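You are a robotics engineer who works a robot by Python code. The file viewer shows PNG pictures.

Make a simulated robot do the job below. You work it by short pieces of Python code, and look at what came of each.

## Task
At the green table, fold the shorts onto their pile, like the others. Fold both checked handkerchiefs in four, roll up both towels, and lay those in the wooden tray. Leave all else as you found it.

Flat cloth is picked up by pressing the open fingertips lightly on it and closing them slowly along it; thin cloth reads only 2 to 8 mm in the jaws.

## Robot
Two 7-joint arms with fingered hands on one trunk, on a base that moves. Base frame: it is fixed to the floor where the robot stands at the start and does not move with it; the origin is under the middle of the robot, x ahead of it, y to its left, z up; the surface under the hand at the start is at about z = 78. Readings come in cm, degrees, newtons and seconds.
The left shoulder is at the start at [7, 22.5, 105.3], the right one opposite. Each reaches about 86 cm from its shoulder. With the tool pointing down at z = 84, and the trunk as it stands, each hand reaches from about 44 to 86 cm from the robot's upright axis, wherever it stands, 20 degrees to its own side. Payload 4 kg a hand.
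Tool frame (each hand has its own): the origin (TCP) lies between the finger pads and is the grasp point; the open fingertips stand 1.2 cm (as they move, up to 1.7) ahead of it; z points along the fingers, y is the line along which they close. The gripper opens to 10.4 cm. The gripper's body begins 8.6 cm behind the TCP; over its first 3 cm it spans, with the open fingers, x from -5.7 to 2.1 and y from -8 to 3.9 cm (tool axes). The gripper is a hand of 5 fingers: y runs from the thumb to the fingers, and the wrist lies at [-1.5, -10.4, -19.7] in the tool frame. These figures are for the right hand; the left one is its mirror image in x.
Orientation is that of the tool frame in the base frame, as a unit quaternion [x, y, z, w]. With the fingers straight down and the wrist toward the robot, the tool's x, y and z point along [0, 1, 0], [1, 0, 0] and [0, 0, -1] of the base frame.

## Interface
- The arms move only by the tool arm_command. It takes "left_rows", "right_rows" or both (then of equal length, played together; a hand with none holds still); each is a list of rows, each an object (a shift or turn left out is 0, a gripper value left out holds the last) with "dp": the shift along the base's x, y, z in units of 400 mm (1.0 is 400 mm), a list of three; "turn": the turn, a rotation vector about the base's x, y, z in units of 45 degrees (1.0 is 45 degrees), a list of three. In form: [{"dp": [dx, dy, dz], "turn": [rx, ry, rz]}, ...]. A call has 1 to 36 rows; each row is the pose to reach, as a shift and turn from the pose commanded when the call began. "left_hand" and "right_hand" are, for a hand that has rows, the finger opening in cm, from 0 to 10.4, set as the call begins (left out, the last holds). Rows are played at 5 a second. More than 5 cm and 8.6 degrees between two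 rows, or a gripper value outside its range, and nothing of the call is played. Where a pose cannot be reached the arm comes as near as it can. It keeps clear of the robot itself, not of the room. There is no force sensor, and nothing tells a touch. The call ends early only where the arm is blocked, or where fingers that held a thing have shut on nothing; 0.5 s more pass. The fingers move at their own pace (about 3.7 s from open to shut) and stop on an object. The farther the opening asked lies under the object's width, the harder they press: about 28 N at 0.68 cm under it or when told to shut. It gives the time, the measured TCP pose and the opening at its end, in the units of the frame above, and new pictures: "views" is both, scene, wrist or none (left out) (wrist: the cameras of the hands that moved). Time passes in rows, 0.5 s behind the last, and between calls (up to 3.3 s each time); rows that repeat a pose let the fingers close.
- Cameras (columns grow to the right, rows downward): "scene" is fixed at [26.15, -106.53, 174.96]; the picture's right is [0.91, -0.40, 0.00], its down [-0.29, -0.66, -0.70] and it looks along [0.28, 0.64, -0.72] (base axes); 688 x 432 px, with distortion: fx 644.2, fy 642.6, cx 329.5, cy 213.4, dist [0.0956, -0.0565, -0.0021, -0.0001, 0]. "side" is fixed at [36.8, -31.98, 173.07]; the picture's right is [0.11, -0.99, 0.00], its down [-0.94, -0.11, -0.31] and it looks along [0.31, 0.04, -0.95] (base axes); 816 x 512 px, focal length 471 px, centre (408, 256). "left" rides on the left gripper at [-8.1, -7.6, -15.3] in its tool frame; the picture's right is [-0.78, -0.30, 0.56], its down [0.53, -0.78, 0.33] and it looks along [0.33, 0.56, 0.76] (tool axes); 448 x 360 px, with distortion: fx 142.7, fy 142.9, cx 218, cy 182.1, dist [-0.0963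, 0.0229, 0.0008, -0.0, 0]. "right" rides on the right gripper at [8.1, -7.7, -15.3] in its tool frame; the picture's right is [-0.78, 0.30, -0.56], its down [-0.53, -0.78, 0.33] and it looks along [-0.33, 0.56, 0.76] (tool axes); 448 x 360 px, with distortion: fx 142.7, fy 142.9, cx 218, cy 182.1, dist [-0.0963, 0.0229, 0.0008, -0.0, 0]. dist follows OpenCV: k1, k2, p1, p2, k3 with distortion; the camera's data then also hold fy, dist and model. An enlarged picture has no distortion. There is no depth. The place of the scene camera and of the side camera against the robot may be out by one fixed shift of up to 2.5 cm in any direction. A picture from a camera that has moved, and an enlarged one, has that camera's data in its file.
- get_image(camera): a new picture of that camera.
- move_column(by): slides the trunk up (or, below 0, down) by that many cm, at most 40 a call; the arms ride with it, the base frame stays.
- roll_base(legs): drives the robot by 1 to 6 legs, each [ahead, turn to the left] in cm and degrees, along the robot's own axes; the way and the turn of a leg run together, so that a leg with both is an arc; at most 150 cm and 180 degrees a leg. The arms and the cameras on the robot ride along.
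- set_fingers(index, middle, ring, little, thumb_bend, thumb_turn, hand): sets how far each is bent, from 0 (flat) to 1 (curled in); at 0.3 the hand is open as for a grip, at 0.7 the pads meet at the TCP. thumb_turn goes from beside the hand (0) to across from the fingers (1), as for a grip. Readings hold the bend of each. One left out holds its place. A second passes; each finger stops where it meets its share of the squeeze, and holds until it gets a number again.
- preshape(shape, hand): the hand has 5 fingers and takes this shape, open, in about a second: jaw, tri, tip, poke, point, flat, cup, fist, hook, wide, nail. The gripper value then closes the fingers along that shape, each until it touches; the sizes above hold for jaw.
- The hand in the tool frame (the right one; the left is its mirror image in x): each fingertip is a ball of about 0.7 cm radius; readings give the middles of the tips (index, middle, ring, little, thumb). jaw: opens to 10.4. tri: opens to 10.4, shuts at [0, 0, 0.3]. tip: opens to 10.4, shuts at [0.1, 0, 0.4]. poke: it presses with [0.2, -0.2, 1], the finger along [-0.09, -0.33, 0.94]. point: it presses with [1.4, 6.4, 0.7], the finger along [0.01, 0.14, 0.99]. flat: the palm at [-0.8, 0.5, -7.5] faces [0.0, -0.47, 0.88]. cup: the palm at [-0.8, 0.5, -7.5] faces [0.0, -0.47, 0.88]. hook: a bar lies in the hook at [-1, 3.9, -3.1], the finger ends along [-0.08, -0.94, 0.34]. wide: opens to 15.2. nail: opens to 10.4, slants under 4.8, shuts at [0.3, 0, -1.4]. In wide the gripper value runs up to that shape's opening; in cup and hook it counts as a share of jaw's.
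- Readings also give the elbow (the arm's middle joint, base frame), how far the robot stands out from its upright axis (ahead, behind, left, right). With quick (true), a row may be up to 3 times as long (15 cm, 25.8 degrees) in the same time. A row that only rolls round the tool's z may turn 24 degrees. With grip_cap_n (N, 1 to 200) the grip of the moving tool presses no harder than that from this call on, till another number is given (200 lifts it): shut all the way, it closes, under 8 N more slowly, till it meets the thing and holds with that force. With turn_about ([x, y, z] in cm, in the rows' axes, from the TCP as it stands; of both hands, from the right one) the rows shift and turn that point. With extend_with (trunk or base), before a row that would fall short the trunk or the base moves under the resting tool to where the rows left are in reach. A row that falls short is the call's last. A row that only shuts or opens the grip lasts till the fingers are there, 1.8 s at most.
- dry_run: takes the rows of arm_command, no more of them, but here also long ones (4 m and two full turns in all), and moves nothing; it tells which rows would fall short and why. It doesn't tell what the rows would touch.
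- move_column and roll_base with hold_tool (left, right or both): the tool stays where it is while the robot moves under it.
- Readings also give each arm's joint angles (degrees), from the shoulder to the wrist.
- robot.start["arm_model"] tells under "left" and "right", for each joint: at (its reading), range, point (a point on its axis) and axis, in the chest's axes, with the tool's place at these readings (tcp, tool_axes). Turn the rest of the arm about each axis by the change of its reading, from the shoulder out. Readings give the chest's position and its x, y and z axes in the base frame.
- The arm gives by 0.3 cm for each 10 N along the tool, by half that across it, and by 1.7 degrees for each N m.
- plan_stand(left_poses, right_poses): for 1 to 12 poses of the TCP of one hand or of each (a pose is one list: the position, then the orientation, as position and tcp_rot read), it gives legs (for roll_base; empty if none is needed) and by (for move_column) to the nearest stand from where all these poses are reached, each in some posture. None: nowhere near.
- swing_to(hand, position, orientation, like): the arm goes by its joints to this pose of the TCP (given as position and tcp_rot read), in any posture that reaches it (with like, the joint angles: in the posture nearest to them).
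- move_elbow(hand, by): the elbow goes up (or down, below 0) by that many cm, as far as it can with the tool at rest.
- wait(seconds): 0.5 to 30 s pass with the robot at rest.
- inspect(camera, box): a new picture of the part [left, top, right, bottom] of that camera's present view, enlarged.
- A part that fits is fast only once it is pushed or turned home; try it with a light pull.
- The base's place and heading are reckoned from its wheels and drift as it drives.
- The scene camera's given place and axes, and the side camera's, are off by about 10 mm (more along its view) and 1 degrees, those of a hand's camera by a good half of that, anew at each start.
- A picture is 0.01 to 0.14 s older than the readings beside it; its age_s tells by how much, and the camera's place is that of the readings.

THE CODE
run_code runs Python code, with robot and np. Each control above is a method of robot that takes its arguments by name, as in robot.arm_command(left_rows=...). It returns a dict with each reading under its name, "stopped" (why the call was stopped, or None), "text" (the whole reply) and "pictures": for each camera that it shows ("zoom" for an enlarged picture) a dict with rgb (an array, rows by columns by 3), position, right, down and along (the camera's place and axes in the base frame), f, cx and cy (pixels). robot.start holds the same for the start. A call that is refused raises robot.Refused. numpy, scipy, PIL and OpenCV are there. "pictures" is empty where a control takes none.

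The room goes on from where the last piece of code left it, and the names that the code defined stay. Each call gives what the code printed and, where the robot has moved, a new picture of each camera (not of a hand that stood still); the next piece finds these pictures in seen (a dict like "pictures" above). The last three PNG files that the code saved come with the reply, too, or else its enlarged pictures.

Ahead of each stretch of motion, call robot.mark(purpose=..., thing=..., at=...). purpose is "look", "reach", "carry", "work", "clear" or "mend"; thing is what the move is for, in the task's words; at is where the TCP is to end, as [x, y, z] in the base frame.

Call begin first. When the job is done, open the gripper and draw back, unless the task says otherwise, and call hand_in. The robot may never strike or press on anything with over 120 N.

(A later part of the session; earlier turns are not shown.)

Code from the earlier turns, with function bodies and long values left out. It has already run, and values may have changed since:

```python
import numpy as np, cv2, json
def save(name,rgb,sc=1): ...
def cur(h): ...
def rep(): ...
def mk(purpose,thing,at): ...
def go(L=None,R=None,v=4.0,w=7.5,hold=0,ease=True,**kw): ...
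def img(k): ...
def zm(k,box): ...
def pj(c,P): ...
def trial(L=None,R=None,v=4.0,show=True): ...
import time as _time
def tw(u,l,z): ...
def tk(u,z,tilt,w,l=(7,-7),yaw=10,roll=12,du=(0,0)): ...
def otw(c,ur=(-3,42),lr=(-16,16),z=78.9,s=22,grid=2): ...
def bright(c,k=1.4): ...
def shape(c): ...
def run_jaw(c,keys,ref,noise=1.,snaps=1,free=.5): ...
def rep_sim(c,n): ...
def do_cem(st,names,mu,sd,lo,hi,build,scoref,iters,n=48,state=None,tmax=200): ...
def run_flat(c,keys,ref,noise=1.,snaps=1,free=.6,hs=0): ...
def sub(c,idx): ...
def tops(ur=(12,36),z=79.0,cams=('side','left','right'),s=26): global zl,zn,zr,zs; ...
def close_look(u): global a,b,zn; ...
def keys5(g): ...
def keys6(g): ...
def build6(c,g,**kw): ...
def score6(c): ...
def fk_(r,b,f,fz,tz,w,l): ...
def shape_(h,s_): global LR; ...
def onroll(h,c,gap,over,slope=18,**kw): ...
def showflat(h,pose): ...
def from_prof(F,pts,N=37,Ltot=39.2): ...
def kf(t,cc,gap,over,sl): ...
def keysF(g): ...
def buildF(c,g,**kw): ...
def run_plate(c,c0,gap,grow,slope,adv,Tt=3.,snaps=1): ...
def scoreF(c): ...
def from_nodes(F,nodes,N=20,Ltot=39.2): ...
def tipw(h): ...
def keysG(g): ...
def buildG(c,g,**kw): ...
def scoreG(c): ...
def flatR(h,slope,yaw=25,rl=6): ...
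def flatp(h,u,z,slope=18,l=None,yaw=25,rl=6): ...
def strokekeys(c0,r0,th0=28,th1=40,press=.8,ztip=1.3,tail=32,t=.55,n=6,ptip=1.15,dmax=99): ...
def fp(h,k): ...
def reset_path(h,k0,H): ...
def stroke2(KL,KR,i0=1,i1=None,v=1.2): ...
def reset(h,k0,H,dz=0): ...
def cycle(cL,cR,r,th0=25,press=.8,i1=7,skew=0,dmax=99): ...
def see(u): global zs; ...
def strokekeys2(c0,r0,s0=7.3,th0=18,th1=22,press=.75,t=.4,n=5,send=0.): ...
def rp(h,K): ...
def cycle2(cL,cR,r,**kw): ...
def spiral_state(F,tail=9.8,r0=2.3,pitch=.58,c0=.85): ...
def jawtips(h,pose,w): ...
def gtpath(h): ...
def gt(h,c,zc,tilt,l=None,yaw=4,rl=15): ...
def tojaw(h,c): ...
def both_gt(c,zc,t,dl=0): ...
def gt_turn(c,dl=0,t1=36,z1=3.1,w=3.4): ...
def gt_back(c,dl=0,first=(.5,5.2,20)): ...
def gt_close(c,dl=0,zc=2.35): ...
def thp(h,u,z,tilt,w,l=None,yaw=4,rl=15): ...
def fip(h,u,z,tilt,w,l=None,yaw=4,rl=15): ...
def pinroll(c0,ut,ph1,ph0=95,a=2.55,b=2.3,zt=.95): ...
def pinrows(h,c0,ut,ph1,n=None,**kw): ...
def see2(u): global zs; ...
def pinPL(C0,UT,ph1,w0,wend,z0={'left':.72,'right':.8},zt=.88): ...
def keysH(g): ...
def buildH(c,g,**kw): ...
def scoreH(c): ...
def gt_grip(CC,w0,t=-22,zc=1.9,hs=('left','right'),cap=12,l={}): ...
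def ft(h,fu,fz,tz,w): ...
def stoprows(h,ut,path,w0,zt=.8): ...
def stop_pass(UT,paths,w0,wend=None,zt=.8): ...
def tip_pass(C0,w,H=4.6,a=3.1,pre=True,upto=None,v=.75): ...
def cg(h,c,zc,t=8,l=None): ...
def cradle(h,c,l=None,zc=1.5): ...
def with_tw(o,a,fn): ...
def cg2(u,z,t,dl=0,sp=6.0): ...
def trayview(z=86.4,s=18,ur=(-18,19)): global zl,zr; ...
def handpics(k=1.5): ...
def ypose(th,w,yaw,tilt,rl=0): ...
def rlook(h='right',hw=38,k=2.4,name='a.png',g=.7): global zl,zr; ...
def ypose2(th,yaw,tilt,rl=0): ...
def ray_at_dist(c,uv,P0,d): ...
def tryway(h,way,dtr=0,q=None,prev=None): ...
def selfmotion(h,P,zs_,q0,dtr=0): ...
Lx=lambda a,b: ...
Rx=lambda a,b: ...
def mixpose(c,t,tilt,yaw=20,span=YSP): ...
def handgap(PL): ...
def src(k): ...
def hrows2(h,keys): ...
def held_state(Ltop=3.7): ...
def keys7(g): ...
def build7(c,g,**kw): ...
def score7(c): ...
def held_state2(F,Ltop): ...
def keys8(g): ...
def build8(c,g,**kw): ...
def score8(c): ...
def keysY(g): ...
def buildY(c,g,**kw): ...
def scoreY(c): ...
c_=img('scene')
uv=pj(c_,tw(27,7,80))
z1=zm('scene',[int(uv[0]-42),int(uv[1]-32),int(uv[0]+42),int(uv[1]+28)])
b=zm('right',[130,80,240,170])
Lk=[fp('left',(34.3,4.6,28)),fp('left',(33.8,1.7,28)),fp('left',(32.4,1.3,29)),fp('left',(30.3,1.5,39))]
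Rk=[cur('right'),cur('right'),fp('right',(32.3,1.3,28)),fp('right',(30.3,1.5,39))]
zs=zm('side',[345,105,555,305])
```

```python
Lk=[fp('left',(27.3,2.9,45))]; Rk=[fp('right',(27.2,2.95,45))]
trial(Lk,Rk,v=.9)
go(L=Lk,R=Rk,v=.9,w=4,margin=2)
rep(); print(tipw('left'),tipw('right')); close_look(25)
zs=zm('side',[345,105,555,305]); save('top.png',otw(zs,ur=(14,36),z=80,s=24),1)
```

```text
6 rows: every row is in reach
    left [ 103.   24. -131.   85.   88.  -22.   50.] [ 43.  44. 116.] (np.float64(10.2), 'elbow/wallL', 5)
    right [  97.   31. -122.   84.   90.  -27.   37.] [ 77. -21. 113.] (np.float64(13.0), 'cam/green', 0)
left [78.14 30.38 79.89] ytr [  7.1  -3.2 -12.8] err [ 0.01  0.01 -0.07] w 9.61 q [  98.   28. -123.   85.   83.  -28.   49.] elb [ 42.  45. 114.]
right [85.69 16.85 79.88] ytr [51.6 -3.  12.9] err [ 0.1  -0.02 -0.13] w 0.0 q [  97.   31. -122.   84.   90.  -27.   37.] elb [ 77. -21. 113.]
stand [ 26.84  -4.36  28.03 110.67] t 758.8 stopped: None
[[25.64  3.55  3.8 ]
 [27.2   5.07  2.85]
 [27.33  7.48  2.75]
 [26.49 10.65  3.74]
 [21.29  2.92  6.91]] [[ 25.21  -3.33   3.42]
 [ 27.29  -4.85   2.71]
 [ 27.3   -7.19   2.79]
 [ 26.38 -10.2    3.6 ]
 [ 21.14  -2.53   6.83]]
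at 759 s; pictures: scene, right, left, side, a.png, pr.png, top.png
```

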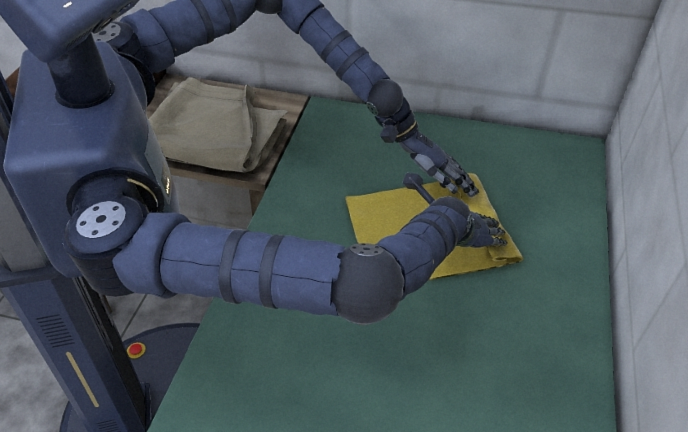

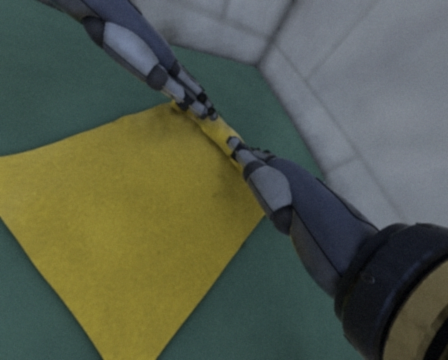

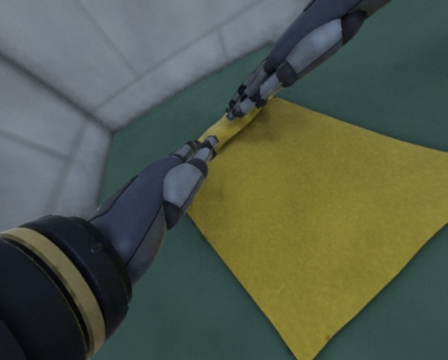

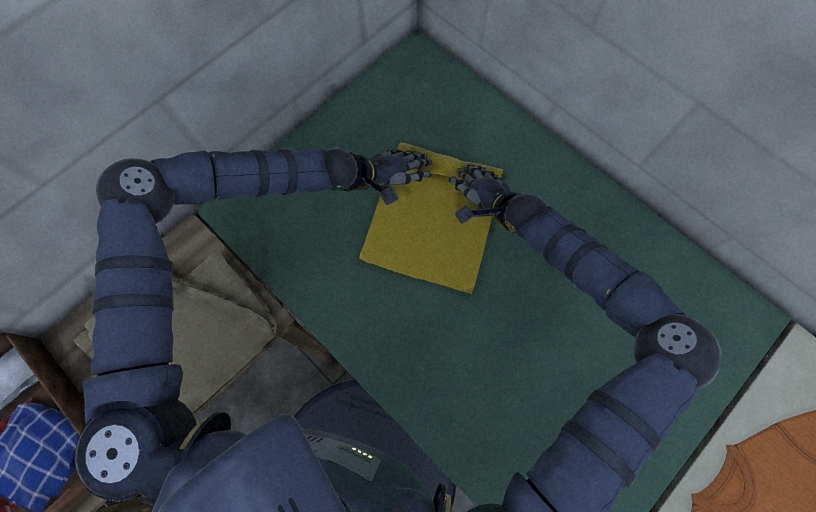

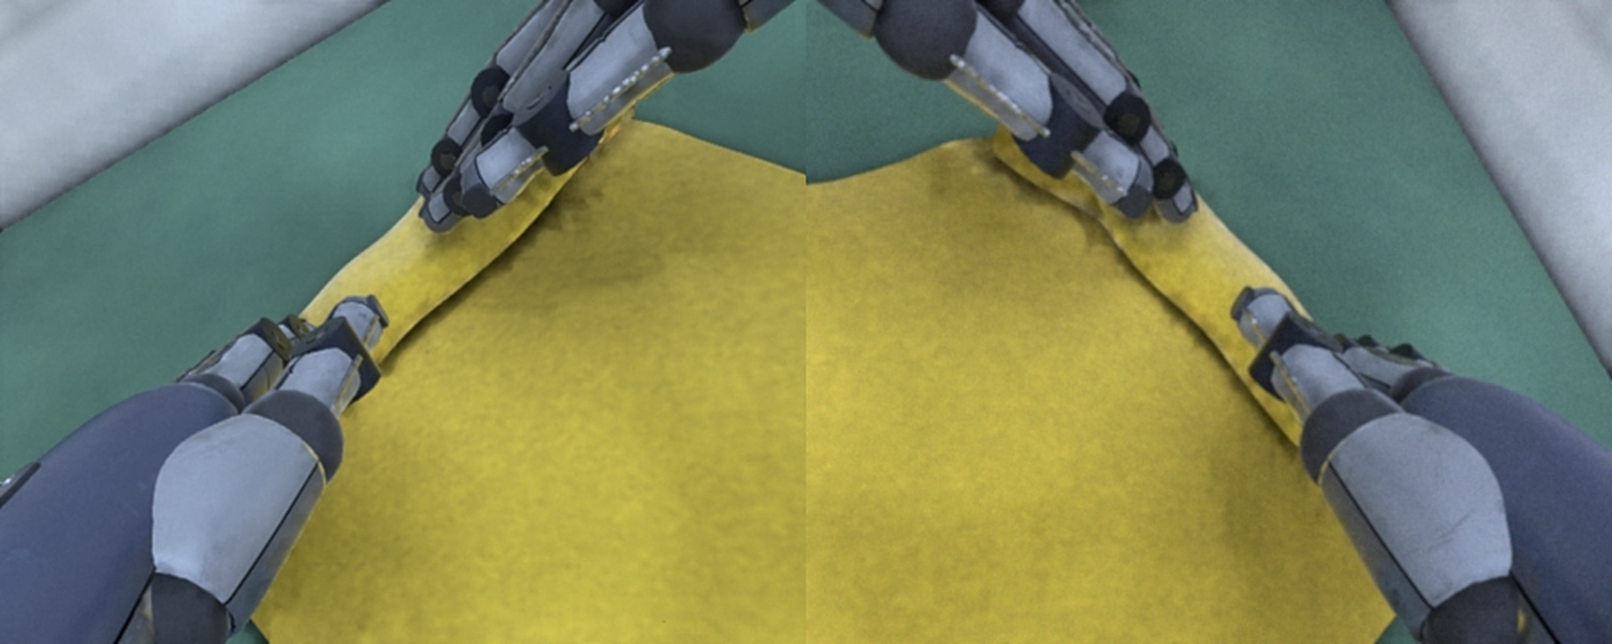

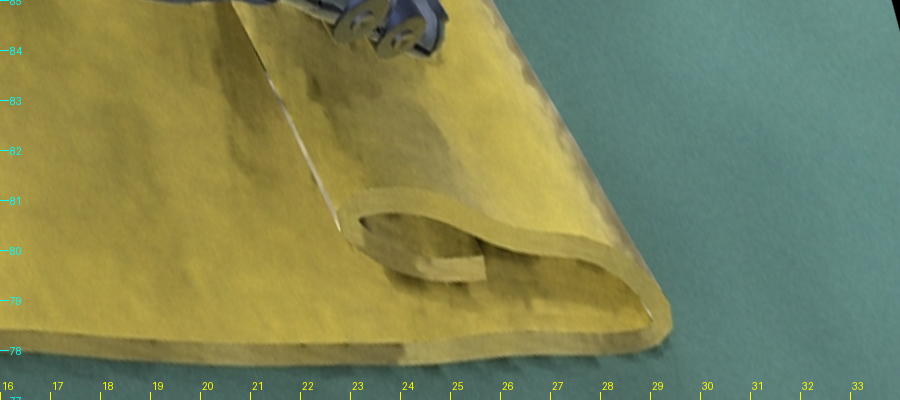

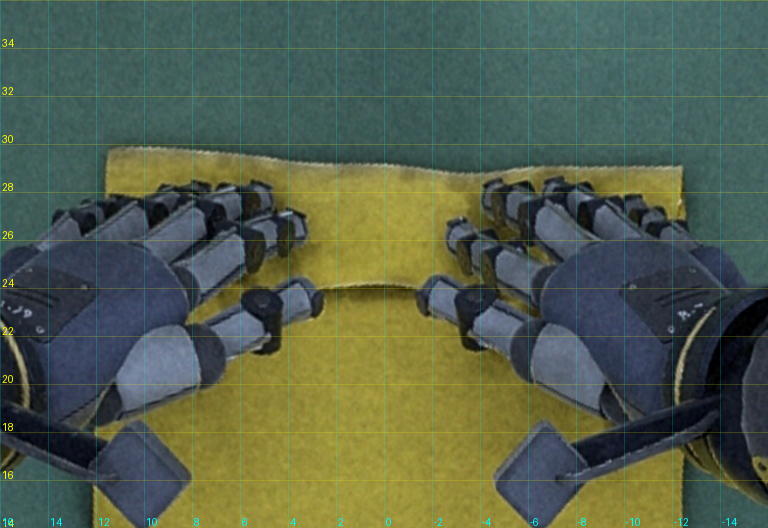

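```python
FS={'left':(27.3,2.9,45),'right':(27.2,2.95,45)}
c_=img('scene'); uv=pj(c_,tw(26.5,-12,79.3))
acc=[zm('scene',[int(uv[0]-28),int(uv[1]-20),int(uv[0]+24),int(uv[1]+13)])['rgb'].astype(float) for _ in range(4)]
g=np.mean(acc,0); g=np.clip((g-45)*1.9,0,255).astype(np.uint8); save('a.png',g,2)
uv=pj(c_,tw(27,9,79.5)); acc=[zm('scene',[int(uv[0]-40),int(uv[1]-25),int(uv[0]+35),int(uv[1]+25)])['rgb'].astype(float) for _ in range(3)]
g=np.mean(acc,0); g=np.clip((g-30)*1.6,0,255).astype(np.uint8); save('b.png',g,1.6)
s=[src(k) for k in range(150,240) if 'class Cl2' in src(k)][0]; i=s.index('class Cl2'); print(s[i:i+2200])
```

```text
class Cl2:
    def __init__(s,Lb,mcc,mct,mf,N=27,Ltot=39.5,t=0.5,dt=4e-4,yld=9.):
        s.Lb=np.array(Lb,float); s.nb=nb=len(s.Lb); b_=lambda v:np.broadcast_to(np.array(v,float),nb).copy()
        s.mcc,s.mct,s.mf,s.yld=b_(mcc),b_(mct),b_(mf),b_(yld); s.N=N; s.l=Ltot/N; s.t=t; s.dt=dt
        s.x=np.tile((np.arange(N+1)*s.l+1j*t/2),(nb,1)).astype(complex); s.v=np.zeros_like(s.x)
        s.kth=(981/s.l*s.Lb**3/s.l)[:,None]; s.ks=.2/dt**2; s.kc=.06/dt**2; s.th0=np.zeros((nb,N-1))
        s.sg=np.zeros((nb,N+1)); s.ss=np.zeros((nb,N+1,N)); s.sh=None; s.capold=None; s.log=[]; s.k=0
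        i,j=np.meshgrid(np.arange(N+1),np.arange(N),indexing='ij'); s.ok=(i<j-1)|(i>j+2); s.pin=None
    def step(s,caps=None,pin=None):
        x,v,N,dt,t=s.x,s.v,s.N,s.dt,s.t; F=np.full_like(x,-981j)-6*v
        e=x[:,1:]-x[:,:-1]; le=np.abs(e); u=e/le; dv=((v[:,1:]-v[:,:-1])*u.conj()).real
        fs=(s.ks*(le-s.l)+.1/dt*dv)*u; F[:,:-1]+=fs; F[:,1:]-=fs
        th=np.angle(u[:,1:]*u[:,:-1].conj()); y=s.yld[:,None]; s.th0=np.clip(s.th0,th-y,th+y)
        om=((v[:,1:]-v[:,:-1])*u.conj()).imag/le
        M=s.kth*(th-s.th0+.01*(om[:,1:]-om[:,:-1])); Q=np.zeros_like(le); Q[:,1:]-=M; Q[:,:-1]+=M
        fb=Q/le*1j*u; F[:,1:]+=fb; F[:,:-1]-=fb
        cd=.12/dt
        pen=t/2-x.imag; fn=np.where(pen>0,np.maximum(s.kc*pen-cd*v.imag,0),0); lim=s.mct[:,None]*fn
        s.sg=np.clip(s.sg+v.real*dt*s.kc,-lim,lim); F+=1j*fn-np.clip(s.sg+cd*v.real,-lim,lim)
        if s.k%40==0:
            d=np.abs(x[:,:,None]-((x[:,1:]+x[:,:-1])/2)[:,None,:]); m=(d<s.l/2+t+.7)&s.ok; s.ss[~m]=0; s.cand=np.nonzero(m)
        b,i,j=s.cand
        if len(b):
            a=((x[b,i]-x[b,j])*u[b,j].conj()).real/le[b,j]; a=np.clip(a,0,1); d=x[b,i]-x[b,j]-a*e[b,j]; ld=np.abs(d)+1e-9; n=d/ld
            w=(v[b,i]-v[b,j]*(1-a)-v[b,j+1]*a)*n.conj(); pen=t-ld
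            fn=np.where(pen>0,np.maximum(.5*s.kc*pen-.4*cd*w.real,0),0); lim=s.mcc[b]*fn
            q=np.clip(s.ss[b,i,j]+w.imag*dt*.5*s.kc,-lim,lim); s.ss[b,i,j]=q
            f=n*(fn-1j*np.clip(q+.4*cd*w.imag,-lim,lim))
            np.add.at(F,(b,i),f); np.add.at(F,(b,j),-f*(1-a)); np.add.at(F,(b,j+1),-f*a)
        s.fh=np.zeros(s.nb,complex)
        if caps is not
at 759 s; pictures: a.png, b.png
```

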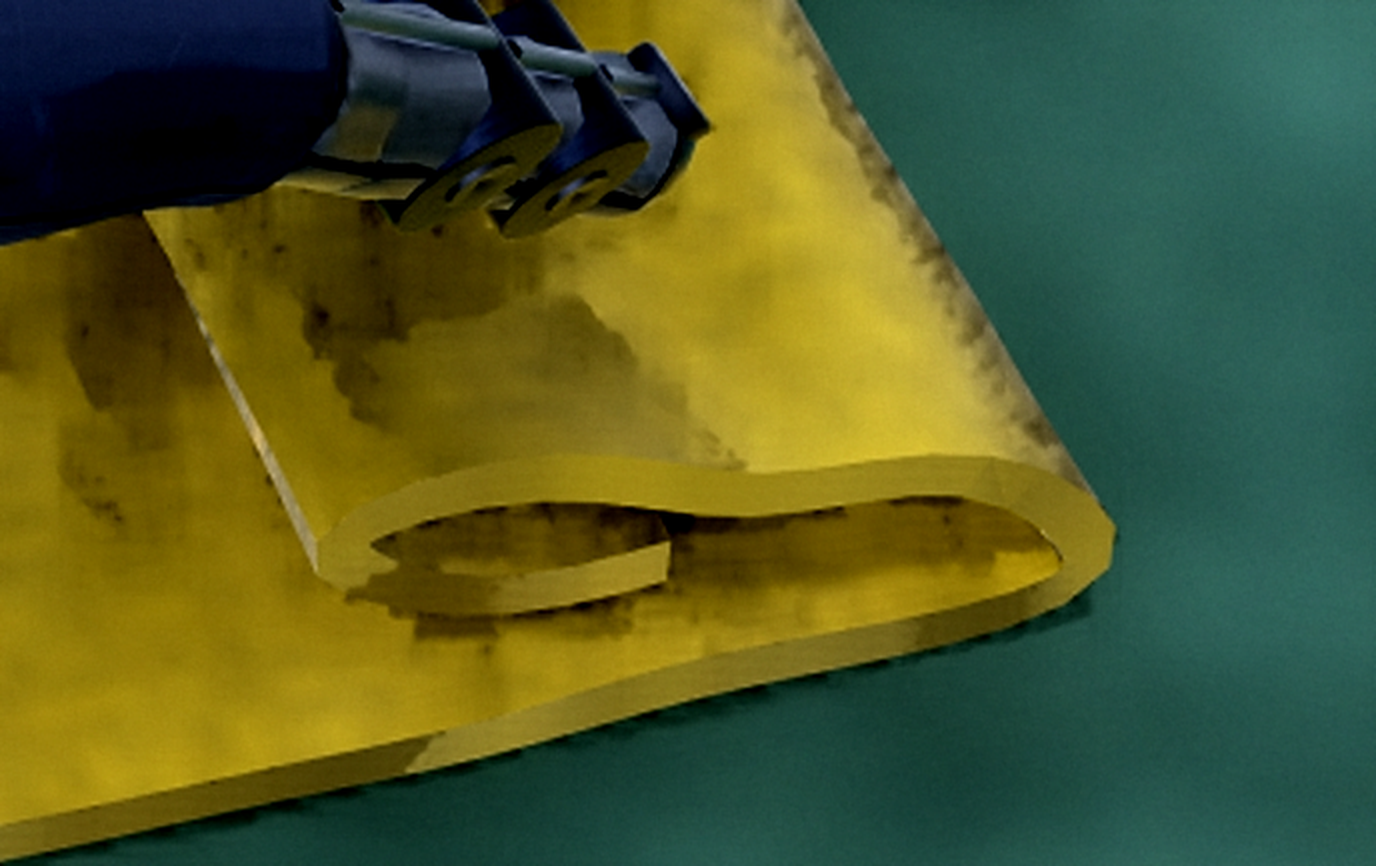

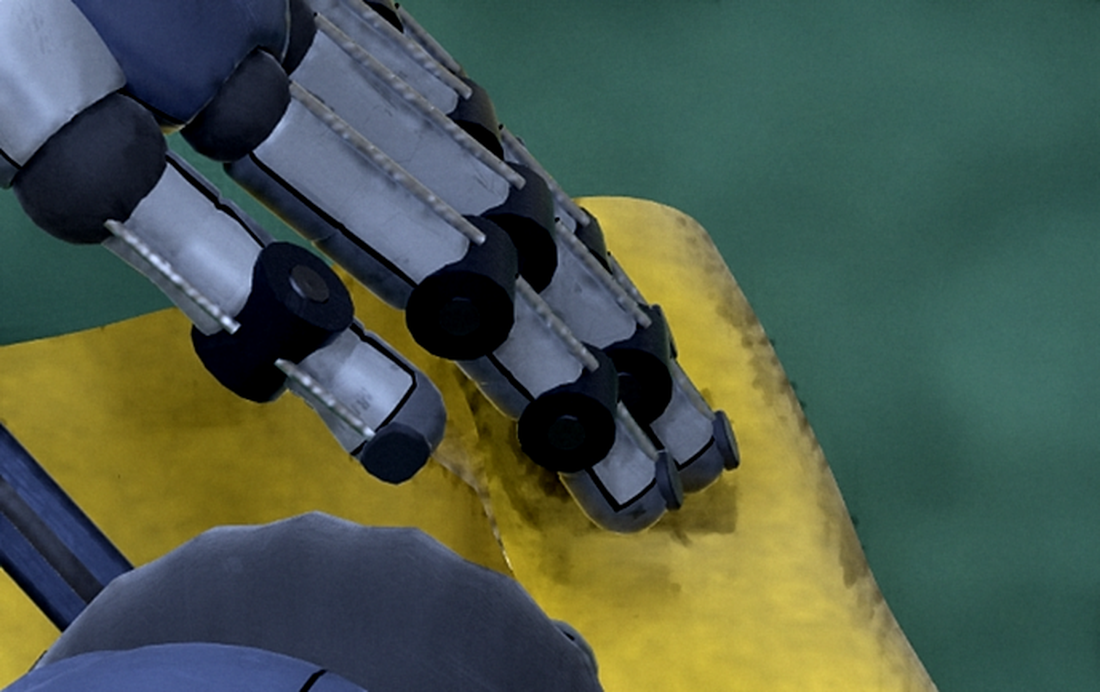

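```python
s=[src(k) for k in range(150,240) if 'class Cl2' in src(k)][0]; i=s.index('class Cl2'); j=s.index('\ndef pw(')
cs=s[i:j].replace('class Cl2','class Cl3').replace("M=s.kth*(th-s.th0+.01*(om[:,1:]-om[:,:-1]))","s.tf=np.clip(s.tf,th-s.kf,th+s.kf); M=s.kth*((1-s.pl)*th+s.pl*np.sin(th)+3*(th-s.tf)+.01*(om[:,1:]-om[:,:-1]))").replace("y=s.yld[:,None]; s.th0=np.clip(s.th0,th-y,th+y)","pass")
exec(cs)
def mk3(F,nodes,N=24,Ltot=39.3):
    "F rows: Lb, cloth-cloth, finger, bend friction, table, sine share; nodes from the inner end to the foot"
    F=np.array(F,float); c=Cl3(F[:,0],F[:,1],F[:,4],F[:,2],N=N,Ltot=Ltot,t=.45,dt=8e-4)
    c.kf=(F[:,3]/3)[:,None]; c.pl=F[:,5][:,None]; c.F=F
    z=[complex(*p) for p in nodes][::-1]; x=[z[0]]
    for q in z[1:]: x.append(x[-1]+(q-x[-1])/abs(q-x[-1])*c.l)
    x=[x[0]-c.l*k for k in range(N+1-len(x),0,-1)]+x; c.x[:]=np.array(x); c.v[:]=0
    e=np.diff(c.x,axis=1); c.tf=np.angle(e[:,1:]/e[:,:-1]); return c
rng=np.random.default_rng(3); n=400
F=np.c_[rng.uniform(1.3,2.6,n),rng.uniform(.25,1.1,n),rng.uniform(.7,1.5,n),rng.uniform(0,.6,n)**1.5,rng.uniform(.4,.9,n),rng.choice([0,.5,1,1],n)]
N1=[(28.2,.68),(26.6,.68),(25.2,1.4),(26.75,1.9),(28.4,1.95),(30.0,1.86),(29.9,.225)]
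t0=_time.time(); c=mk3(F,N1); run_flat(c,[(0,26.5,2.85,80),(.3,26.5,2.85,80)],0,noise=0,free=0); c.capold=None; c.run(.8,None,1); o2=np.array(shape(c))
c.capold=None; run_flat(c,[(0,33.7,1.7,26),(.4,32.0,1.25,26),(1.1,29.7,1.45,39)],0,noise=0,free=0); o3=np.array(shape(c))
run_flat(c,[(0,29.7,1.45,39),(.9,26.9,2.85,45),(1.2,26.9,2.85,45)],0,noise=0,free=0); o4=np.array(shape(c)); print(_time.time()-t0)
err=((o2[2]-24.95)/.25)**2+((o2[3]-30.25)/.25)**2+((o2[4]-2.25)/.35)**2+((o3[2]-24.0)/.35)**2+((o4[2]-24.0)/.35)**2+((o4[3]-29.6)/.45)**2+((o4[4]-2.1)/.4)**2
k=np.argsort(err)
for b in k[:24]: print(F[b].round(2),round(err[b],1),o2[[2,3,4],b].round(1),o3[[2,3,4],b].round(1),o4[[0,2,3,4],b].round(1))
c.draw('simA.png',xr=(21,34),h=5,sc=14,rows=k[:10]); c3=c; err3=err
```

```text
8.895349979400635
[2.53 0.78 0.78 0.36 0.46 1.  ] 1.2 [25.  30.2  2.2] [24. 30.  2.] [361.3  23.9  30.1   2. ]
[2.35 0.51 1.   0.25 0.64 1.  ] 1.8 [24.9 30.2  2.2] [23.9 30.1  2. ] [361.6  23.8  30.1   1.9]
[2.57 0.8  0.75 0.45 0.63 1.  ] 2.0 [25.  30.2  2.3] [23.8 30.1  1.9] [360.7  23.8  30.1   2. ]
[2.37 0.7  0.88 0.41 0.89 1.  ] 2.0 [24.9 30.2  2.2] [23.9 30.1  1.9] [361.7  23.8  30.1   1.9]
[2.27 0.38 0.76 0.14 0.89 1.  ] 2.1 [24.9 30.1  2.3] [24.  30.1  2.1] [361.2  23.9  30.1   1.9]
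[1.66 0.94 1.4  0.13 0.49 1.  ] 2.5 [24.8 30.1  2. ] [24.  30.1  2.1] [360.4  24.   30.1   2. ]
[2.25 0.37 0.87 0.16 0.5  1.  ] 3.0 [24.9 30.1  2.2] [23.9 30.1  2. ] [361.3  23.7  30.1   1.8]
[2.43 0.32 0.77 0.19 0.47 1.  ] 3.2 [24.9 30.2  2.3] [23.8 30.1  1.9] [361.4  23.7  30.1   1.8]
[2.46 0.25 0.72 0.19 0.63 1.  ] 3.8 [25.  30.2  2.3] [23.7 30.1  1.9] [361.5  23.6  30.1   1.8]
[2.   0.64 1.25 0.39 0.88 1.  ] 4.3 [24.8 30.1  2.1] [23.8 30.1  1.8] [361.8  23.7  30.1   1.7]
[1.57 0.99 1.41 0.04 0.6  1.  ] 4.7 [24.8 30.1  2.1] [24.4 30.1  2.3] [359.7  24.4  30.1   2.3]
[2.17 0.42 1.13 0.15 0.85 1.  ] 5.3 [24.8 30.1  2.1] [23.8 30.1  1.9] [361.1  23.6  30.1   1.7]
[1.94 0.35 1.42 0.06 0.9  1.  ] 5.5 [24.8 30.1  2. ] [24.4 30.1  2.2] [360.4  24.4  30.1   2.3]
[1.41 0.57 0.83 0.04 0.77 0.5 ] 5.5 [24.8 30.1  2. ] [24.4 30.1  2.3] [360.2  24.4  30.1   2.3]
[1.76 0.65 1.44 0.   0.42 1.  ] 5.5 [24.8 30.1  2. ] [24.4 30.1  2.3] [360.4  24.4  30.1   2.3]
[1.33 0.85 0.83 0.   0.71 1.  ] 5.9 [24.8 30.1  2. ] [24.4 30.1  2.3] [359.4  24.4  30.1   2.3]
[1.51 1.06 0.95 0.13 0.83 1.  ] 6.7 [24.8 30.1  2.1] [24.5 30.1  2.3] [359.8  24.5  30.1   2.3]
[1.49 0.93 0.95 0.   0.88 1.  ] 6.7 [24.8 30.1  2.1] [24.5 30.1  2.3] [359.6  24.5  30.1   2.3]
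[2.52 0.6  0.77 0.19 0.51 1.  ] 6.9 [24.9 30.2  2.3] [24.6 30.1  2.3] [361.5  24.6  30.1   2.3]
[1.39 1.06 0.77 0.31 0.68 1.  ] 7.0 [24.8 30.1  2. ] [24.5 30.1  2.2] [359.8  24.5  30.1   2.3]
[2.   0.51 0.95 0.18 0.48 1.  ] 7.4 [24.8 30.1  2.1] [23.6 30.1  1.7] [360.9  23.5  30.1   1.5]
[1.52 0.28 1.04 0.24 0.45 0.5 ] 7.4 [24.8 30.1  2. ] [24.5 30.1  2.3] [360.5  24.5  30.1   2.3]
[2.1  0.48 1.25 0.3  0.66 1.  ] 7.5 [24.9 30.1  2.1] [23.6 30.1  1.6] [361.6  23.5  30.1   1.5]
[1.62 0.86 0.92 0.19 0.41 0.  ] 8.3 [24.8 30.1  2.2] [24.8 30.1  2.4] [367.3  23.7  29.    2.4]
at 759 s; pictures: simA.png
```

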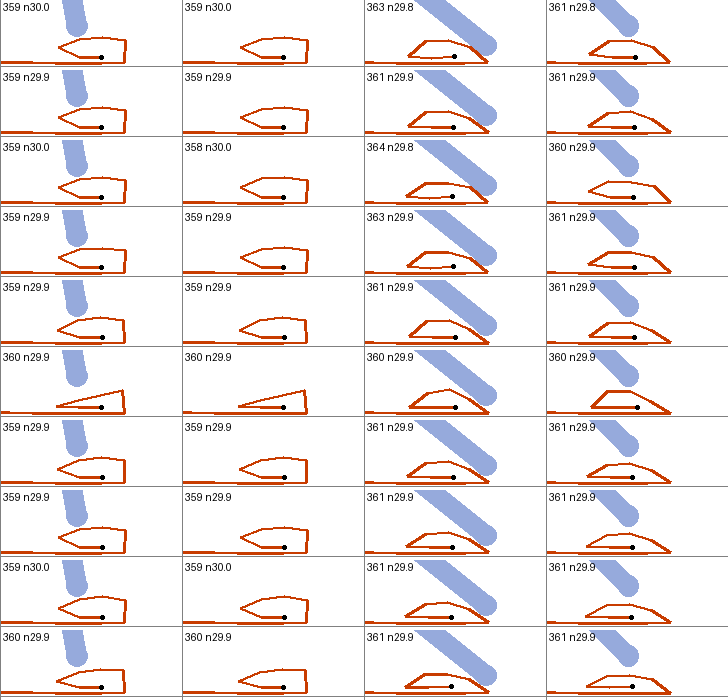

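```python
k=np.argsort(err3); sel=[k[i] for i in (0,1,3,4,6,7,9,11)]
cZ=sub(c3,np.array(sel)); cZ.F=c3.F[sel]; cZ.capold=None; cZ.x00=cZ.x[:,0].real.copy(); print(cZ.F.round(2))
def scoreZ(c):
    tn,neg,a,b,h,s0=shape(c); W=b-a
    return np.clip((tn-360)/180,-1,1.4)-.2*np.maximum(0,W-4.4)-.004*np.maximum(0,neg-30)-.002*np.maximum(0,c.fmax-80)-.1*np.maximum(0,c.x00-c.x[:,0].real-.3)
NZ=['u0','z0','s0','d1','z1','s1','d2','z2','s2','d3','z3','s3','d4','z4','s4']
def keysZ(g):
    u1=g['u0']-g['d1']; u2=u1-g['d2']; u3=u2-g['d3']; u4=u3-g['d4']
    return [(0,g['u0']+.3,g['z0']+1.6,g['s0']),(.3,g['u0'],g['z0'],g['s0']),(.8,u1,g['z1'],g['s1']),(1.3,u2,g['z2'],g['s2']),(1.8,u3,g['z3'],g['s3']),(2.3,u4,g['z4'],g['s4'])]
def buildZ(c,g,**kw): c.capold=None; run_flat(c,keysZ(g),0,noise=kw.pop('noise',1.2),free=0,**kw)
loZ=[25,.85,15,0,.85,15,0,1.0,15,0,1.2,15,0,1.4,15]; hiZ=[35,3,52,5,4,52,5,4.5,52,5,4.6,52,5,4.6,52]
sZa=do_cem(cZ,NZ,[27.2,1.9,42,2.2,2.1,42,2.3,2.4,42,2.3,2.7,42,2.0,3.0,42],[.7,.3,7,.7,.35,7,.7,.4,7,.7,.4,7,.7,.4,7],loZ,hiZ,buildZ,scoreZ,12,n=48,tmax=110)
c=rep_sim(cZ,1); buildZ(c,dict(zip(NZ,sZa['mu'])),snaps=9,noise=0); c.run(.6,None,1); print(np.round(shape(c),1)[[0,2,3,4]]); c.draw('simA.png',xr=(17,33),h=5.5,sc=9)
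sZb=do_cem(cZ,NZ,[31.6,1.0,42,2.6,1.1,44,2.6,1.7,44,2.6,2.6,44,2.6,3.2,42],[.6,.15,7,.7,.3,7,.7,.5,7,.7,.5,7,.7,.4,7],loZ,hiZ,buildZ,scoreZ,12,n=48,tmax=110)
c=rep_sim(cZ,1); buildZ(c,dict(zip(NZ,sZb['mu'])),snaps=9,noise=0); c.run(.6,None,1); print(np.round(shape(c),1)[[0,2,3,4]]); c.draw('simB.png',xr=(17,33),h=5.5,sc=9)
```

```text
[[2.53 0.78 0.78 0.36 0.46 1.  ]
 [2.35 0.51 1.   0.25 0.64 1.  ]
 [2.37 0.7  0.88 0.41 0.89 1.  ]
 [2.27 0.38 0.76 0.14 0.89 1.  ]
 [2.25 0.37 0.87 0.16 0.5  1.  ]
 [2.43 0.32 0.77 0.19 0.47 1.  ]
 [2.   0.64 1.25 0.39 0.88 1.  ]
 [2.17 0.42 1.13 0.15 0.85 1.  ]]
cand -0.45 best -0.39 elite -0.42 all -0.45 | cand -0.44 best -0.38 elite -0.40 all -0.44 | cand -0.41 best -0.38 elite -0.38 all -0.41 | cand -0.39 best -0.38 elite -0.38 all -0.40 | cand -0.38 best -0.38 elite -0.38 all -0.38 | cand -0.38 best -0.38 elite -0.38 all -0.38 | cand -0.38 best -0.38 elite -0.38 all -0.38 | cand -0.38 best -0.38 elite -0.38 all -0.38 | cand -0.38 best -0.38 elite -0.38 all -0.38 | cand -0.38 best -0.38 elite -0.38 all -0.38 | cand -0.38 best -0.38 elite -0.38 all -0.38 | cand -0.38 best -0.38 elite -0.38 all -0.38 | 
{'u0': 26.49, 'z0': 2.66, 's0': 40.33, 'd1': 2.83, 'z1': 3.0, 's1': 42.56, 'd2': 2.58, 'z2': 2.6, 's2': 46.12, 'd3': 2.1, 'z3': 2.09, 's3': 40.89, 'd4': 2.87, 'z4': 2.88, 's4': 33.05}
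[[361.3 361.6 361.7 361.2 361.3 361.4 361.8 361.1]
 [ 23.9  23.8  23.8  23.9  23.7  23.7  23.7  23.6]
 [ 30.1  30.1  30.1  30.1  30.1  30.1  30.1  30.1]
 [  2.    1.9   1.9   1.9   1.8   1.8   1.7   1.7]]
cand -0.49 best -0.41 elite -0.45 all -0.55 | cand -0.45 best -0.38 elite -0.40 all -0.47 | cand -0.42 best -0.38 elite -0.38 all -0.42 | cand -0.38 best -0.38 elite -0.38 all -0.39 | cand -0.38 best -0.38 elite -0.38 all -0.39 | cand -0.38 best -0.38 elite -0.38 all -0.39 | cand -0.38 best -0.38 elite -0.38 all -0.39 | cand -0.38 best -0.38 elite -0.38 all -0.38 | cand -0.38 best -0.38 elite -0.38 all -0.39 | cand -0.38 best -0.38 elite -0.38 all -0.38 | cand -0.38 best -0.38 elite -0.38 all -0.38 | cand -0.38 best -0.38 elite -0.38 all -0.38 | 
{'u0': 32.85, 'z0': 0.99, 's0': 39.42, 'd1': 1.84, 'z1': 1.59, 's1': 45.58, 'd2': 1.99, 'z2': 2.7, 's2': 39.44, 'd3': 2.57, 'z3': 2.88, 's3': 37.38, 'd4': 3.1, 'z4': 3.0, 's4': 40.05}
[[361.3 361.6 361.7 361.2 361.3 361.4 361.8 361.1]
 [ 23.9  23.8  23.8  23.9  23.7  23.7  23.7  23.6]
 [ 30.1  30.1  30.1  30.1  30.1  30.1  30.1  30.1]
 [  2.    1.9   1.9   1.9   1.8   1.8   1.7   1.7]]
at 759 s; pictures: simA.png, simB.png
```

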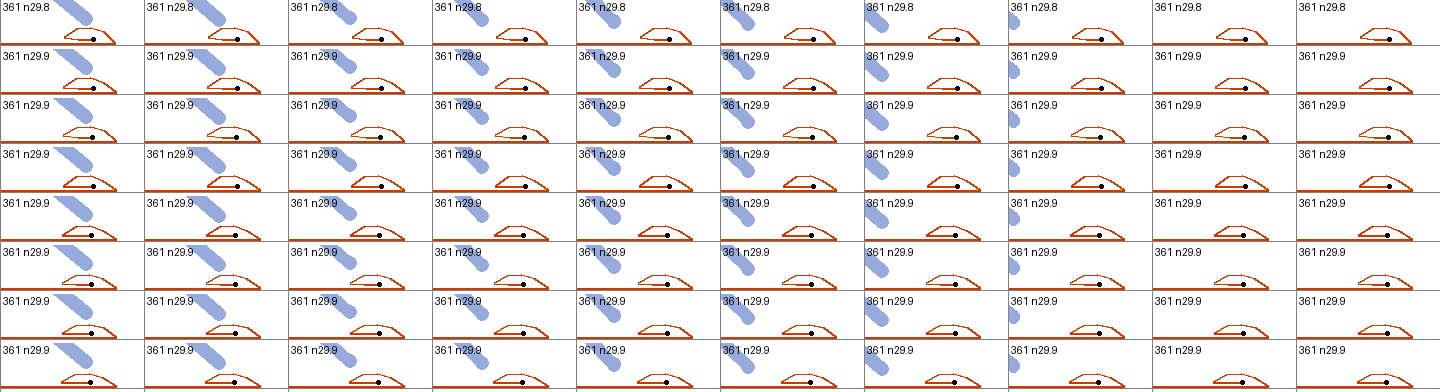

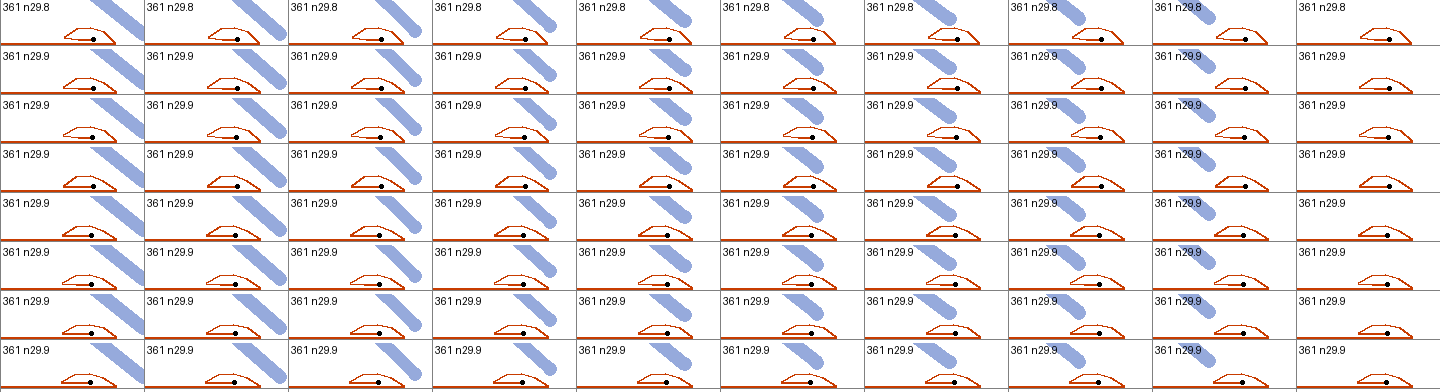

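```python
def tryJ(K,st=None,rows=None,name='simA.png',snaps=10,xr=(17,33),free=.6,sc=9):
    c=rep_sim(st or cZ,1); c.capold=None; run_jaw(c,K,0,noise=0,snaps=snaps,free=0); o=np.round(shape(c),1)[[0,1,2,3,4]]; c.run(free,None,1); print(o); print(np.round(shape(c),1)[[0,2,3,4]],(c.x00-c.x[:,0].real).round(1))
    c.draw(name,xr=xr,h=6.5,sc=sc,rows=rows); return c
tryJ([(0,31.2,2.5,2.9,7.2),(.4,31.2,.8,1.25,7.2),(2.0,27.2,.85,1.25,2.8),(2.6,26.2,2.2,1.6,2.6),(3.2,24.2,4.0,1.9,2.8),(3.8,22,4.0,2.1,4.2),(4.3,20,3.8,2.2,4.4)],rows=[0,1,3,6])
tryJ([(0,31.2,2.5,2.9,7.2),(.4,31.2,.8,1.8,7.2),(2.0,28.2,.85,1.8,2.6),(2.6,27.2,2.4,1.8,2.4),(3.2,25.2,4.0,1.9,2.4),(3.8,23,4.0,2.1,4.0),(4.3,21,3.8,2.2,4.4)],rows=[0,1,3,6],name='simB.png');
```

```text
[[362.4 365.8 361.8 359.3 362.5 362.1 361.  360. ]
 [  2.3   0.9  10.5   0.6   0.9   0.9   5.9   0.6]
 [ 21.1  22.7  22.9  23.   22.6  22.7  22.5  22. ]
 [ 25.7  27.5  29.3  30.   27.4  27.4  27.9  28.2]
 [  3.6   2.8   1.9   1.3   2.6   2.6   2.5   2.5]]
[[362.9 365.8 361.8 359.3 362.5 362.1 361.  360. ]
 [ 21.1  22.7  22.9  23.   22.6  22.7  22.5  22. ]
 [ 25.7  27.5  29.3  30.   27.4  27.4  27.9  28.2]
 [  3.6   2.8   1.9   1.3   2.6   2.6   2.5   2.5]] [2.8 2.3 0.6 0.  2.6 2.5 0.6 0. ]
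[[362.1 375.2 362.4 359.8 361.1 361.  361.8 359.9]
 [  0.5   1.3  15.3   0.7   0.9   0.9   0.9   1.6]
 [ 22.2  22.4  23.3  23.2  22.   22.   23.2  23. ]
 [ 28.4  27.1  29.6  30.1  28.8  28.8  28.1  29.8]
 [  2.1   3.4   2.    1.3   1.3   1.3   3.3   1.3]]
[[362.1 375.2 362.4 359.8 361.1 361.  361.8 359.9]
 [ 22.2  22.4  23.3  23.2  22.   22.   23.2  23. ]
 [ 28.4  27.1  29.6  30.1  28.8  28.8  28.1  29.8]
 [  2.1   3.4   2.    1.3   1.3   1.3   3.3   1.3]] [1.6 1.5 0.3 0.  1.1 1.1 0.4 0. ]
at 759 s; pictures: simA.png, simB.png
```

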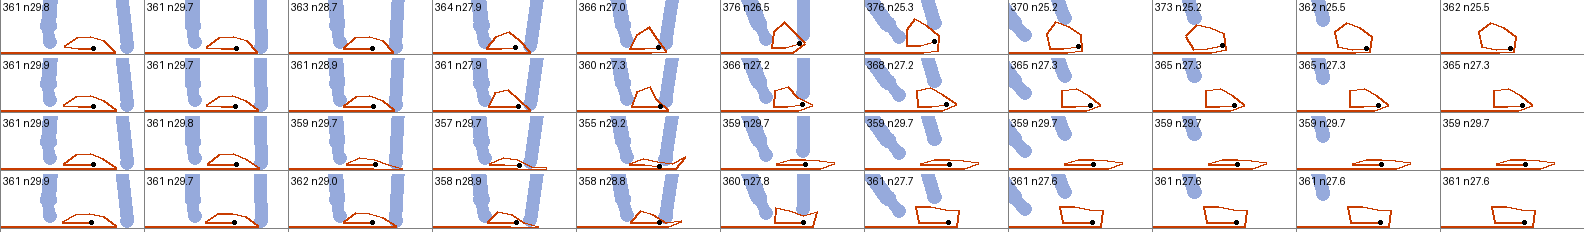

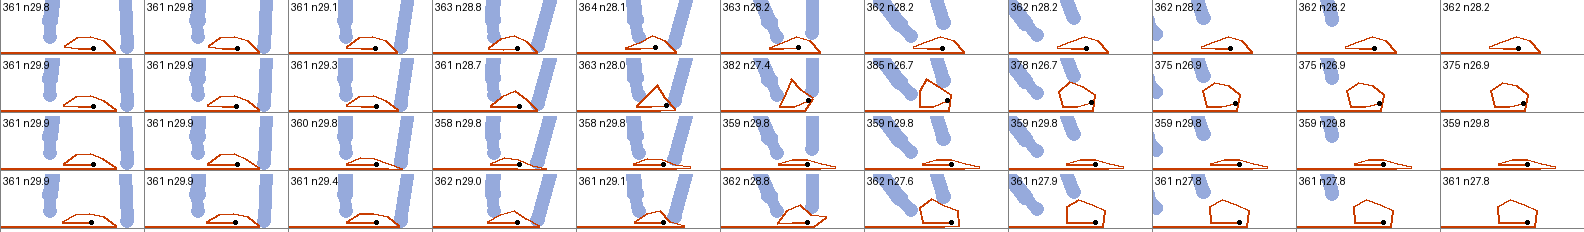

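```python
tryJ([(0,31.0,2.5,2.9,7.0),(.4,31.0,.9,1.45,7.0),(1.8,30.9,1.0,1.45,3.3),(2.4,29.6,1.9,1.7,3.3),(3.0,27.8,3.2,2.0,3.6),(3.6,25.4,3.6,2.1,4.2),(4.2,23,3.6,2.2,4.4)],rows=[0,1,3,6],xr=(19,34))
tryJ([(0,31.0,2.5,2.9,7.0),(.4,31.0,.9,1.45,7.0),(2.0,30.7,1.0,1.45,2.2),(2.6,29.6,2.4,1.6,2.2),(3.2,27.6,4.0,1.8,2.2),(3.9,25.6,3.6,2.1,4.0),(4.5,23,3.4,2.2,4.4)],rows=[0,1,3,6],name='simB.png',xr=(19,34));
```

```text
[[363.9 369.2 365.8 361.4 361.4 368.1 361.7 361.1]
 [  1.8   0.9   1.2   0.8   0.8   0.9   0.8   0.8]
 [ 23.2  22.9  23.2  23.1  23.   22.8  23.2  23.1]
 [ 28.2  28.4  28.5  28.5  28.4  28.4  28.5  28.5]
 [  3.3   3.1   3.2   2.9   2.9   3.    3.    2.9]]
[[365.1 369.4 366.3 361.4 361.4 368.3 361.7 361.1]
 [ 23.1  22.9  23.2  23.1  23.   22.8  23.2  23.1]
 [ 28.2  28.4  28.5  28.5  28.4  28.4  28.5  28.5]
 [  3.2   3.    3.2   2.9   2.9   3.    3.    2.9]] [0.1 0.  0.  0.  0.  0.  0.  0. ]
[[544.6 380.1 537.2 367.7 362.7 375.  509.4 361.7]
 [  1.1   0.8   2.2   1.6   1.1   0.9   1.7   1. ]
 [ 22.6  22.5  22.7  24.   23.   22.6  22.7  23. ]
 [ 26.7  28.2  26.8  29.   28.5  28.3  27.5  28.5]
 [  3.1   3.    3.1   3.    2.8   2.9   3.    2.8]]
[[532.1 379.3 533.5 367.7 362.6 375.2 507.8 361.7]
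 [ 22.7  22.5  22.8  24.   23.   22.6  22.7  23. ]
 [ 26.8  28.2  26.8  29.   28.5  28.3  27.5  28.5]
 [  3.2   3.    3.1   3.    2.9   3.    3.1   2.8]] [-0. -0. -0. -0.  0.  0. -0. -0.]
at 759 s; pictures: simA.png, simB.png
```

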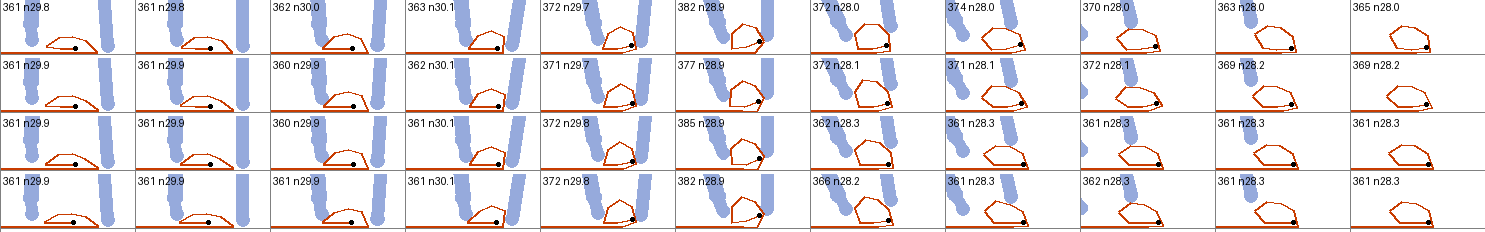

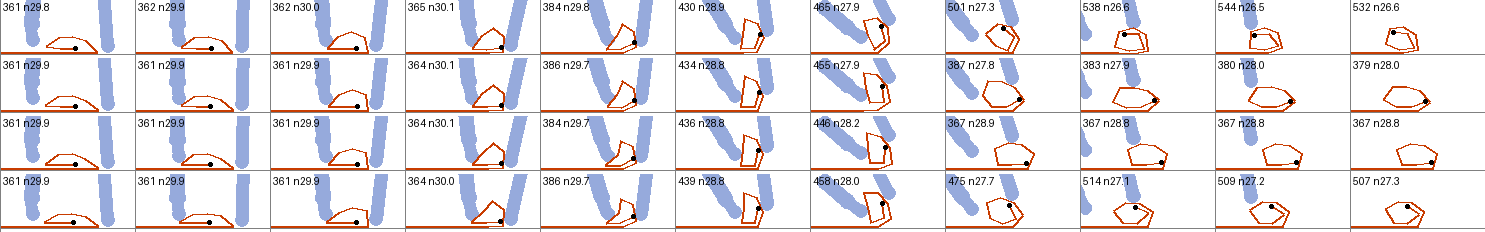

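```python
NJ=['f0','z0','t0','f1','z1','t1','w1','f2','z2','t2','w2','f3','z3','t3','w3','f4','z4','t4','w4','f5','z5','f6','z6']
def keysJ(g):
    return [(0,g['f0'],2.2,2.7,7.2),(.25,g['f0'],g['z0'],g['t0'],7.2),(1.6,g['f1'],g['z1'],g['t1'],g['w1']),(2.1,g['f2'],g['z2'],g['t2'],g['w1']),(2.6,g['f3'],g['z3'],g['t3'],g['w1']),(3.2,g['f4'],g['z4'],g['t4'],g['w4']),(3.6,g['f5'],g['z5'],2.15,g['w4']),(4.0,g['f6'],g['z6'],2.25,g['w4'])]
NJ=[n_ for n_ in NJ if n_ not in('w2','w3')]
def buildJ(c,g,**kw): c.capold=None; run_jaw(c,keysJ(g),0,noise=kw.pop('noise',1.1),free=0,**kw)
def scoreJ(c):
    tn,neg,a,b,h,s0=shape(c); W=b-a
    return np.clip((tn-360)/180,-1,1.3)+.1*np.minimum(c.x[:,-1].imag,2)-.15*np.maximum(0,W-4.3)-.004*np.maximum(0,neg-30)-.001*np.maximum(0,c.fmax-100)-.1*np.maximum(0,np.abs(c.x00-c.x[:,0].real)-.3)
muJ=[31.0,.9,1.45, 30.7,1.0,1.45,2.2, 29.6,2.4,1.6, 27.4,3.9,1.85, 25.2,3.7,2.1,4.0, 23.4,3.5, 21.6,3.6]
sdJ=[.3,.1,.1, .4,.2,.12,.4, .5,.4,.2, .6,.35,.2, .7,.35,.15,.4, .7,.3, .7,.3]
loJ=[30.8,.85,1.35, 29,.85,1.3,1.3, 27,.9,1.3, 24,1.5,1.6, 22,2,1.85,3, 19,2, 17,2]; hiJ=[32,1.6,1.8, 32,2.5,2.2,3.5, 31.5,4,3.5, 30,5.5,3.6, 28,5,3.2,5.6, 27,4.6, 25,4.6]
sJ=do_cem(cZ,NJ,muJ,sdJ,loJ,hiJ,buildJ,scoreJ,16,n=48,tmax=240)
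c=tryJ(keysJ(dict(zip(NJ,sJ['mu']))),snaps=11,xr=(18,33),sc=8)
```

```text
cand -0.06 best 0.58 elite 0.42 all 0.14 | cand 0.20 best 0.95 elite 0.74 all 0.31 | cand 0.70 best 1.04 elite 0.84 all 0.42 | cand 0.79 best 1.11 elite 0.93 all 0.59 | cand 0.73 best 1.13 elite 1.06 all 0.68 | cand 1.10 best 1.14 elite 1.10 all 0.81 | cand 1.16 best 1.16 elite 1.12 all 0.89 | cand 1.10 best 1.20 elite 1.16 all 0.95 | cand 1.14 best 1.21 elite 1.17 all 0.98 | cand 1.12 best 1.22 elite 1.19 all 1.04 | cand 1.19 best 1.22 elite 1.20 all 1.01 | cand 1.20 best 1.22 elite 1.20 all 1.04 | cand 1.05 best 1.21 elite 1.17 all 1.00 | cand 1.18 best 1.22 elite 1.19 all 1.04 | cand 1.20 best 1.20 elite 1.19 all 1.05 | cand 1.19 best 1.23 elite 1.20 all 1.07 | 
{'f0': 31.55, 'z0': 0.94, 't0': 1.56, 'f1': 31.17, 'z1': 0.9, 't1': 1.36, 'w1': 1.35, 'f2': 30.76, 'z2': 2.58, 't2': 1.96, 'f3': 27.8, 'z3': 3.18, 't3': 1.75, 'f4': 25.43, 'z4': 2.99, 't4': 2.08, 'w4': 3.86, 'f5': 23.73, 'z5': 3.28, 'f6': 22.0, 'z6': 3.75}
[[544.  557.3 540.1 565.  562.9 563.3 561.2 559.2]
 [  1.1   1.7   1.3   1.4   1.    1.1   1.1   1. ]
 [ 22.5  22.6  22.6  22.5  22.4  22.3  22.7  22.5]
 [ 26.9  26.9  26.9  26.9  27.   26.9  26.9  26.9]
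 [  2.9   2.6   2.8   2.6   2.6   2.6   2.6   2.5]]
[[543.9 557.7 540.5 565.  562.9 563.3 561.3 559.2]
 [ 22.5  22.6  22.6  22.5  22.4  22.3  22.7  22.5]
 [ 26.9  26.9  26.9  26.9  27.   26.9  26.9  26.9]
 [  2.9   2.6   2.8   2.6   2.6   2.6   2.6   2.5]] [-0.2 -0.  -0.  -0.  -0.  -0.  -0.  -0. ]
at 759 s; pictures: simA.png
```

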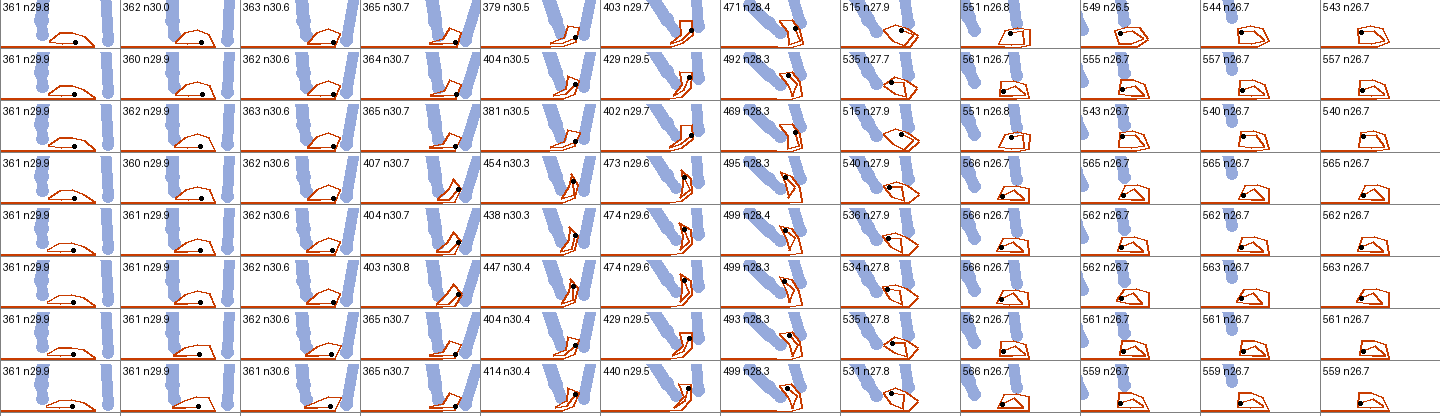

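```python
HV=tk(21.6,5.6,-2,10.4,l=(6.6,-6.8))
Lk=[fp('left',(28.2,5.0,44)),HV[0]]; Rk=[fp('right',(28.1,5.0,44)),HV[1]]
trial(Lk,Rk,v=[1.5,3])
mk('reach','roll up the yellow towel',HV[1][0])
go(L=Lk,R=Rk,v=[1.5,3],margin=2)
shape_('left','jaw'); shape_('right','jaw')
rep(); print(tipw('left'),tipw('right')); close_look(26); tops(ur=(19,33),z=79.2,cams=('side','left','right'),s=26)
```

```text
6 rows: every row is in reach
    left [  95.   14. -117.   58.   94.  -36.   44.] [ 48.  40. 113.] (np.float64(8.9), 'elbow/wallL', 0)
    right [  95.   17. -117.   58.   99.  -35.   35.] [ 76. -13. 113.] (np.float64(16.8), 'cam/green', 0)
left [88.57 33.59 83.97] ytr [ 19.1  -1.5 -12.3] err [ 0.03  0.03 -0.09] w 9.58 q [  95.   14. -118.   58.   94.  -35.   44.] elb [ 48.  40. 113.]
right [94.13 23.59 83.92] ytr [39.3 -1.6 12.2] err [ 0.01 -0.03 -0.14] w 9.94 q [  95.   17. -117.   58.   99.  -35.   35.] elb [ 76. -13. 113.]
stand [ 26.84  -4.34  28.03 110.75] t 762.3 stopped: None
[[33.19  3.94  5.48]
 [33.45  5.54  4.98]
 [34.02  7.15  4.96]
 [34.19  9.15  6.69]
 [21.79  6.65  5.75]] [[33.16 -4.16  5.57]
 [33.81 -5.66  4.96]
 [34.38 -7.35  5.05]
 [34.47 -9.48  6.74]
 [22.05 -5.63  5.73]]
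at 764 s; pictures: scene, right, left, side, a.png, pr.png, top.png
```

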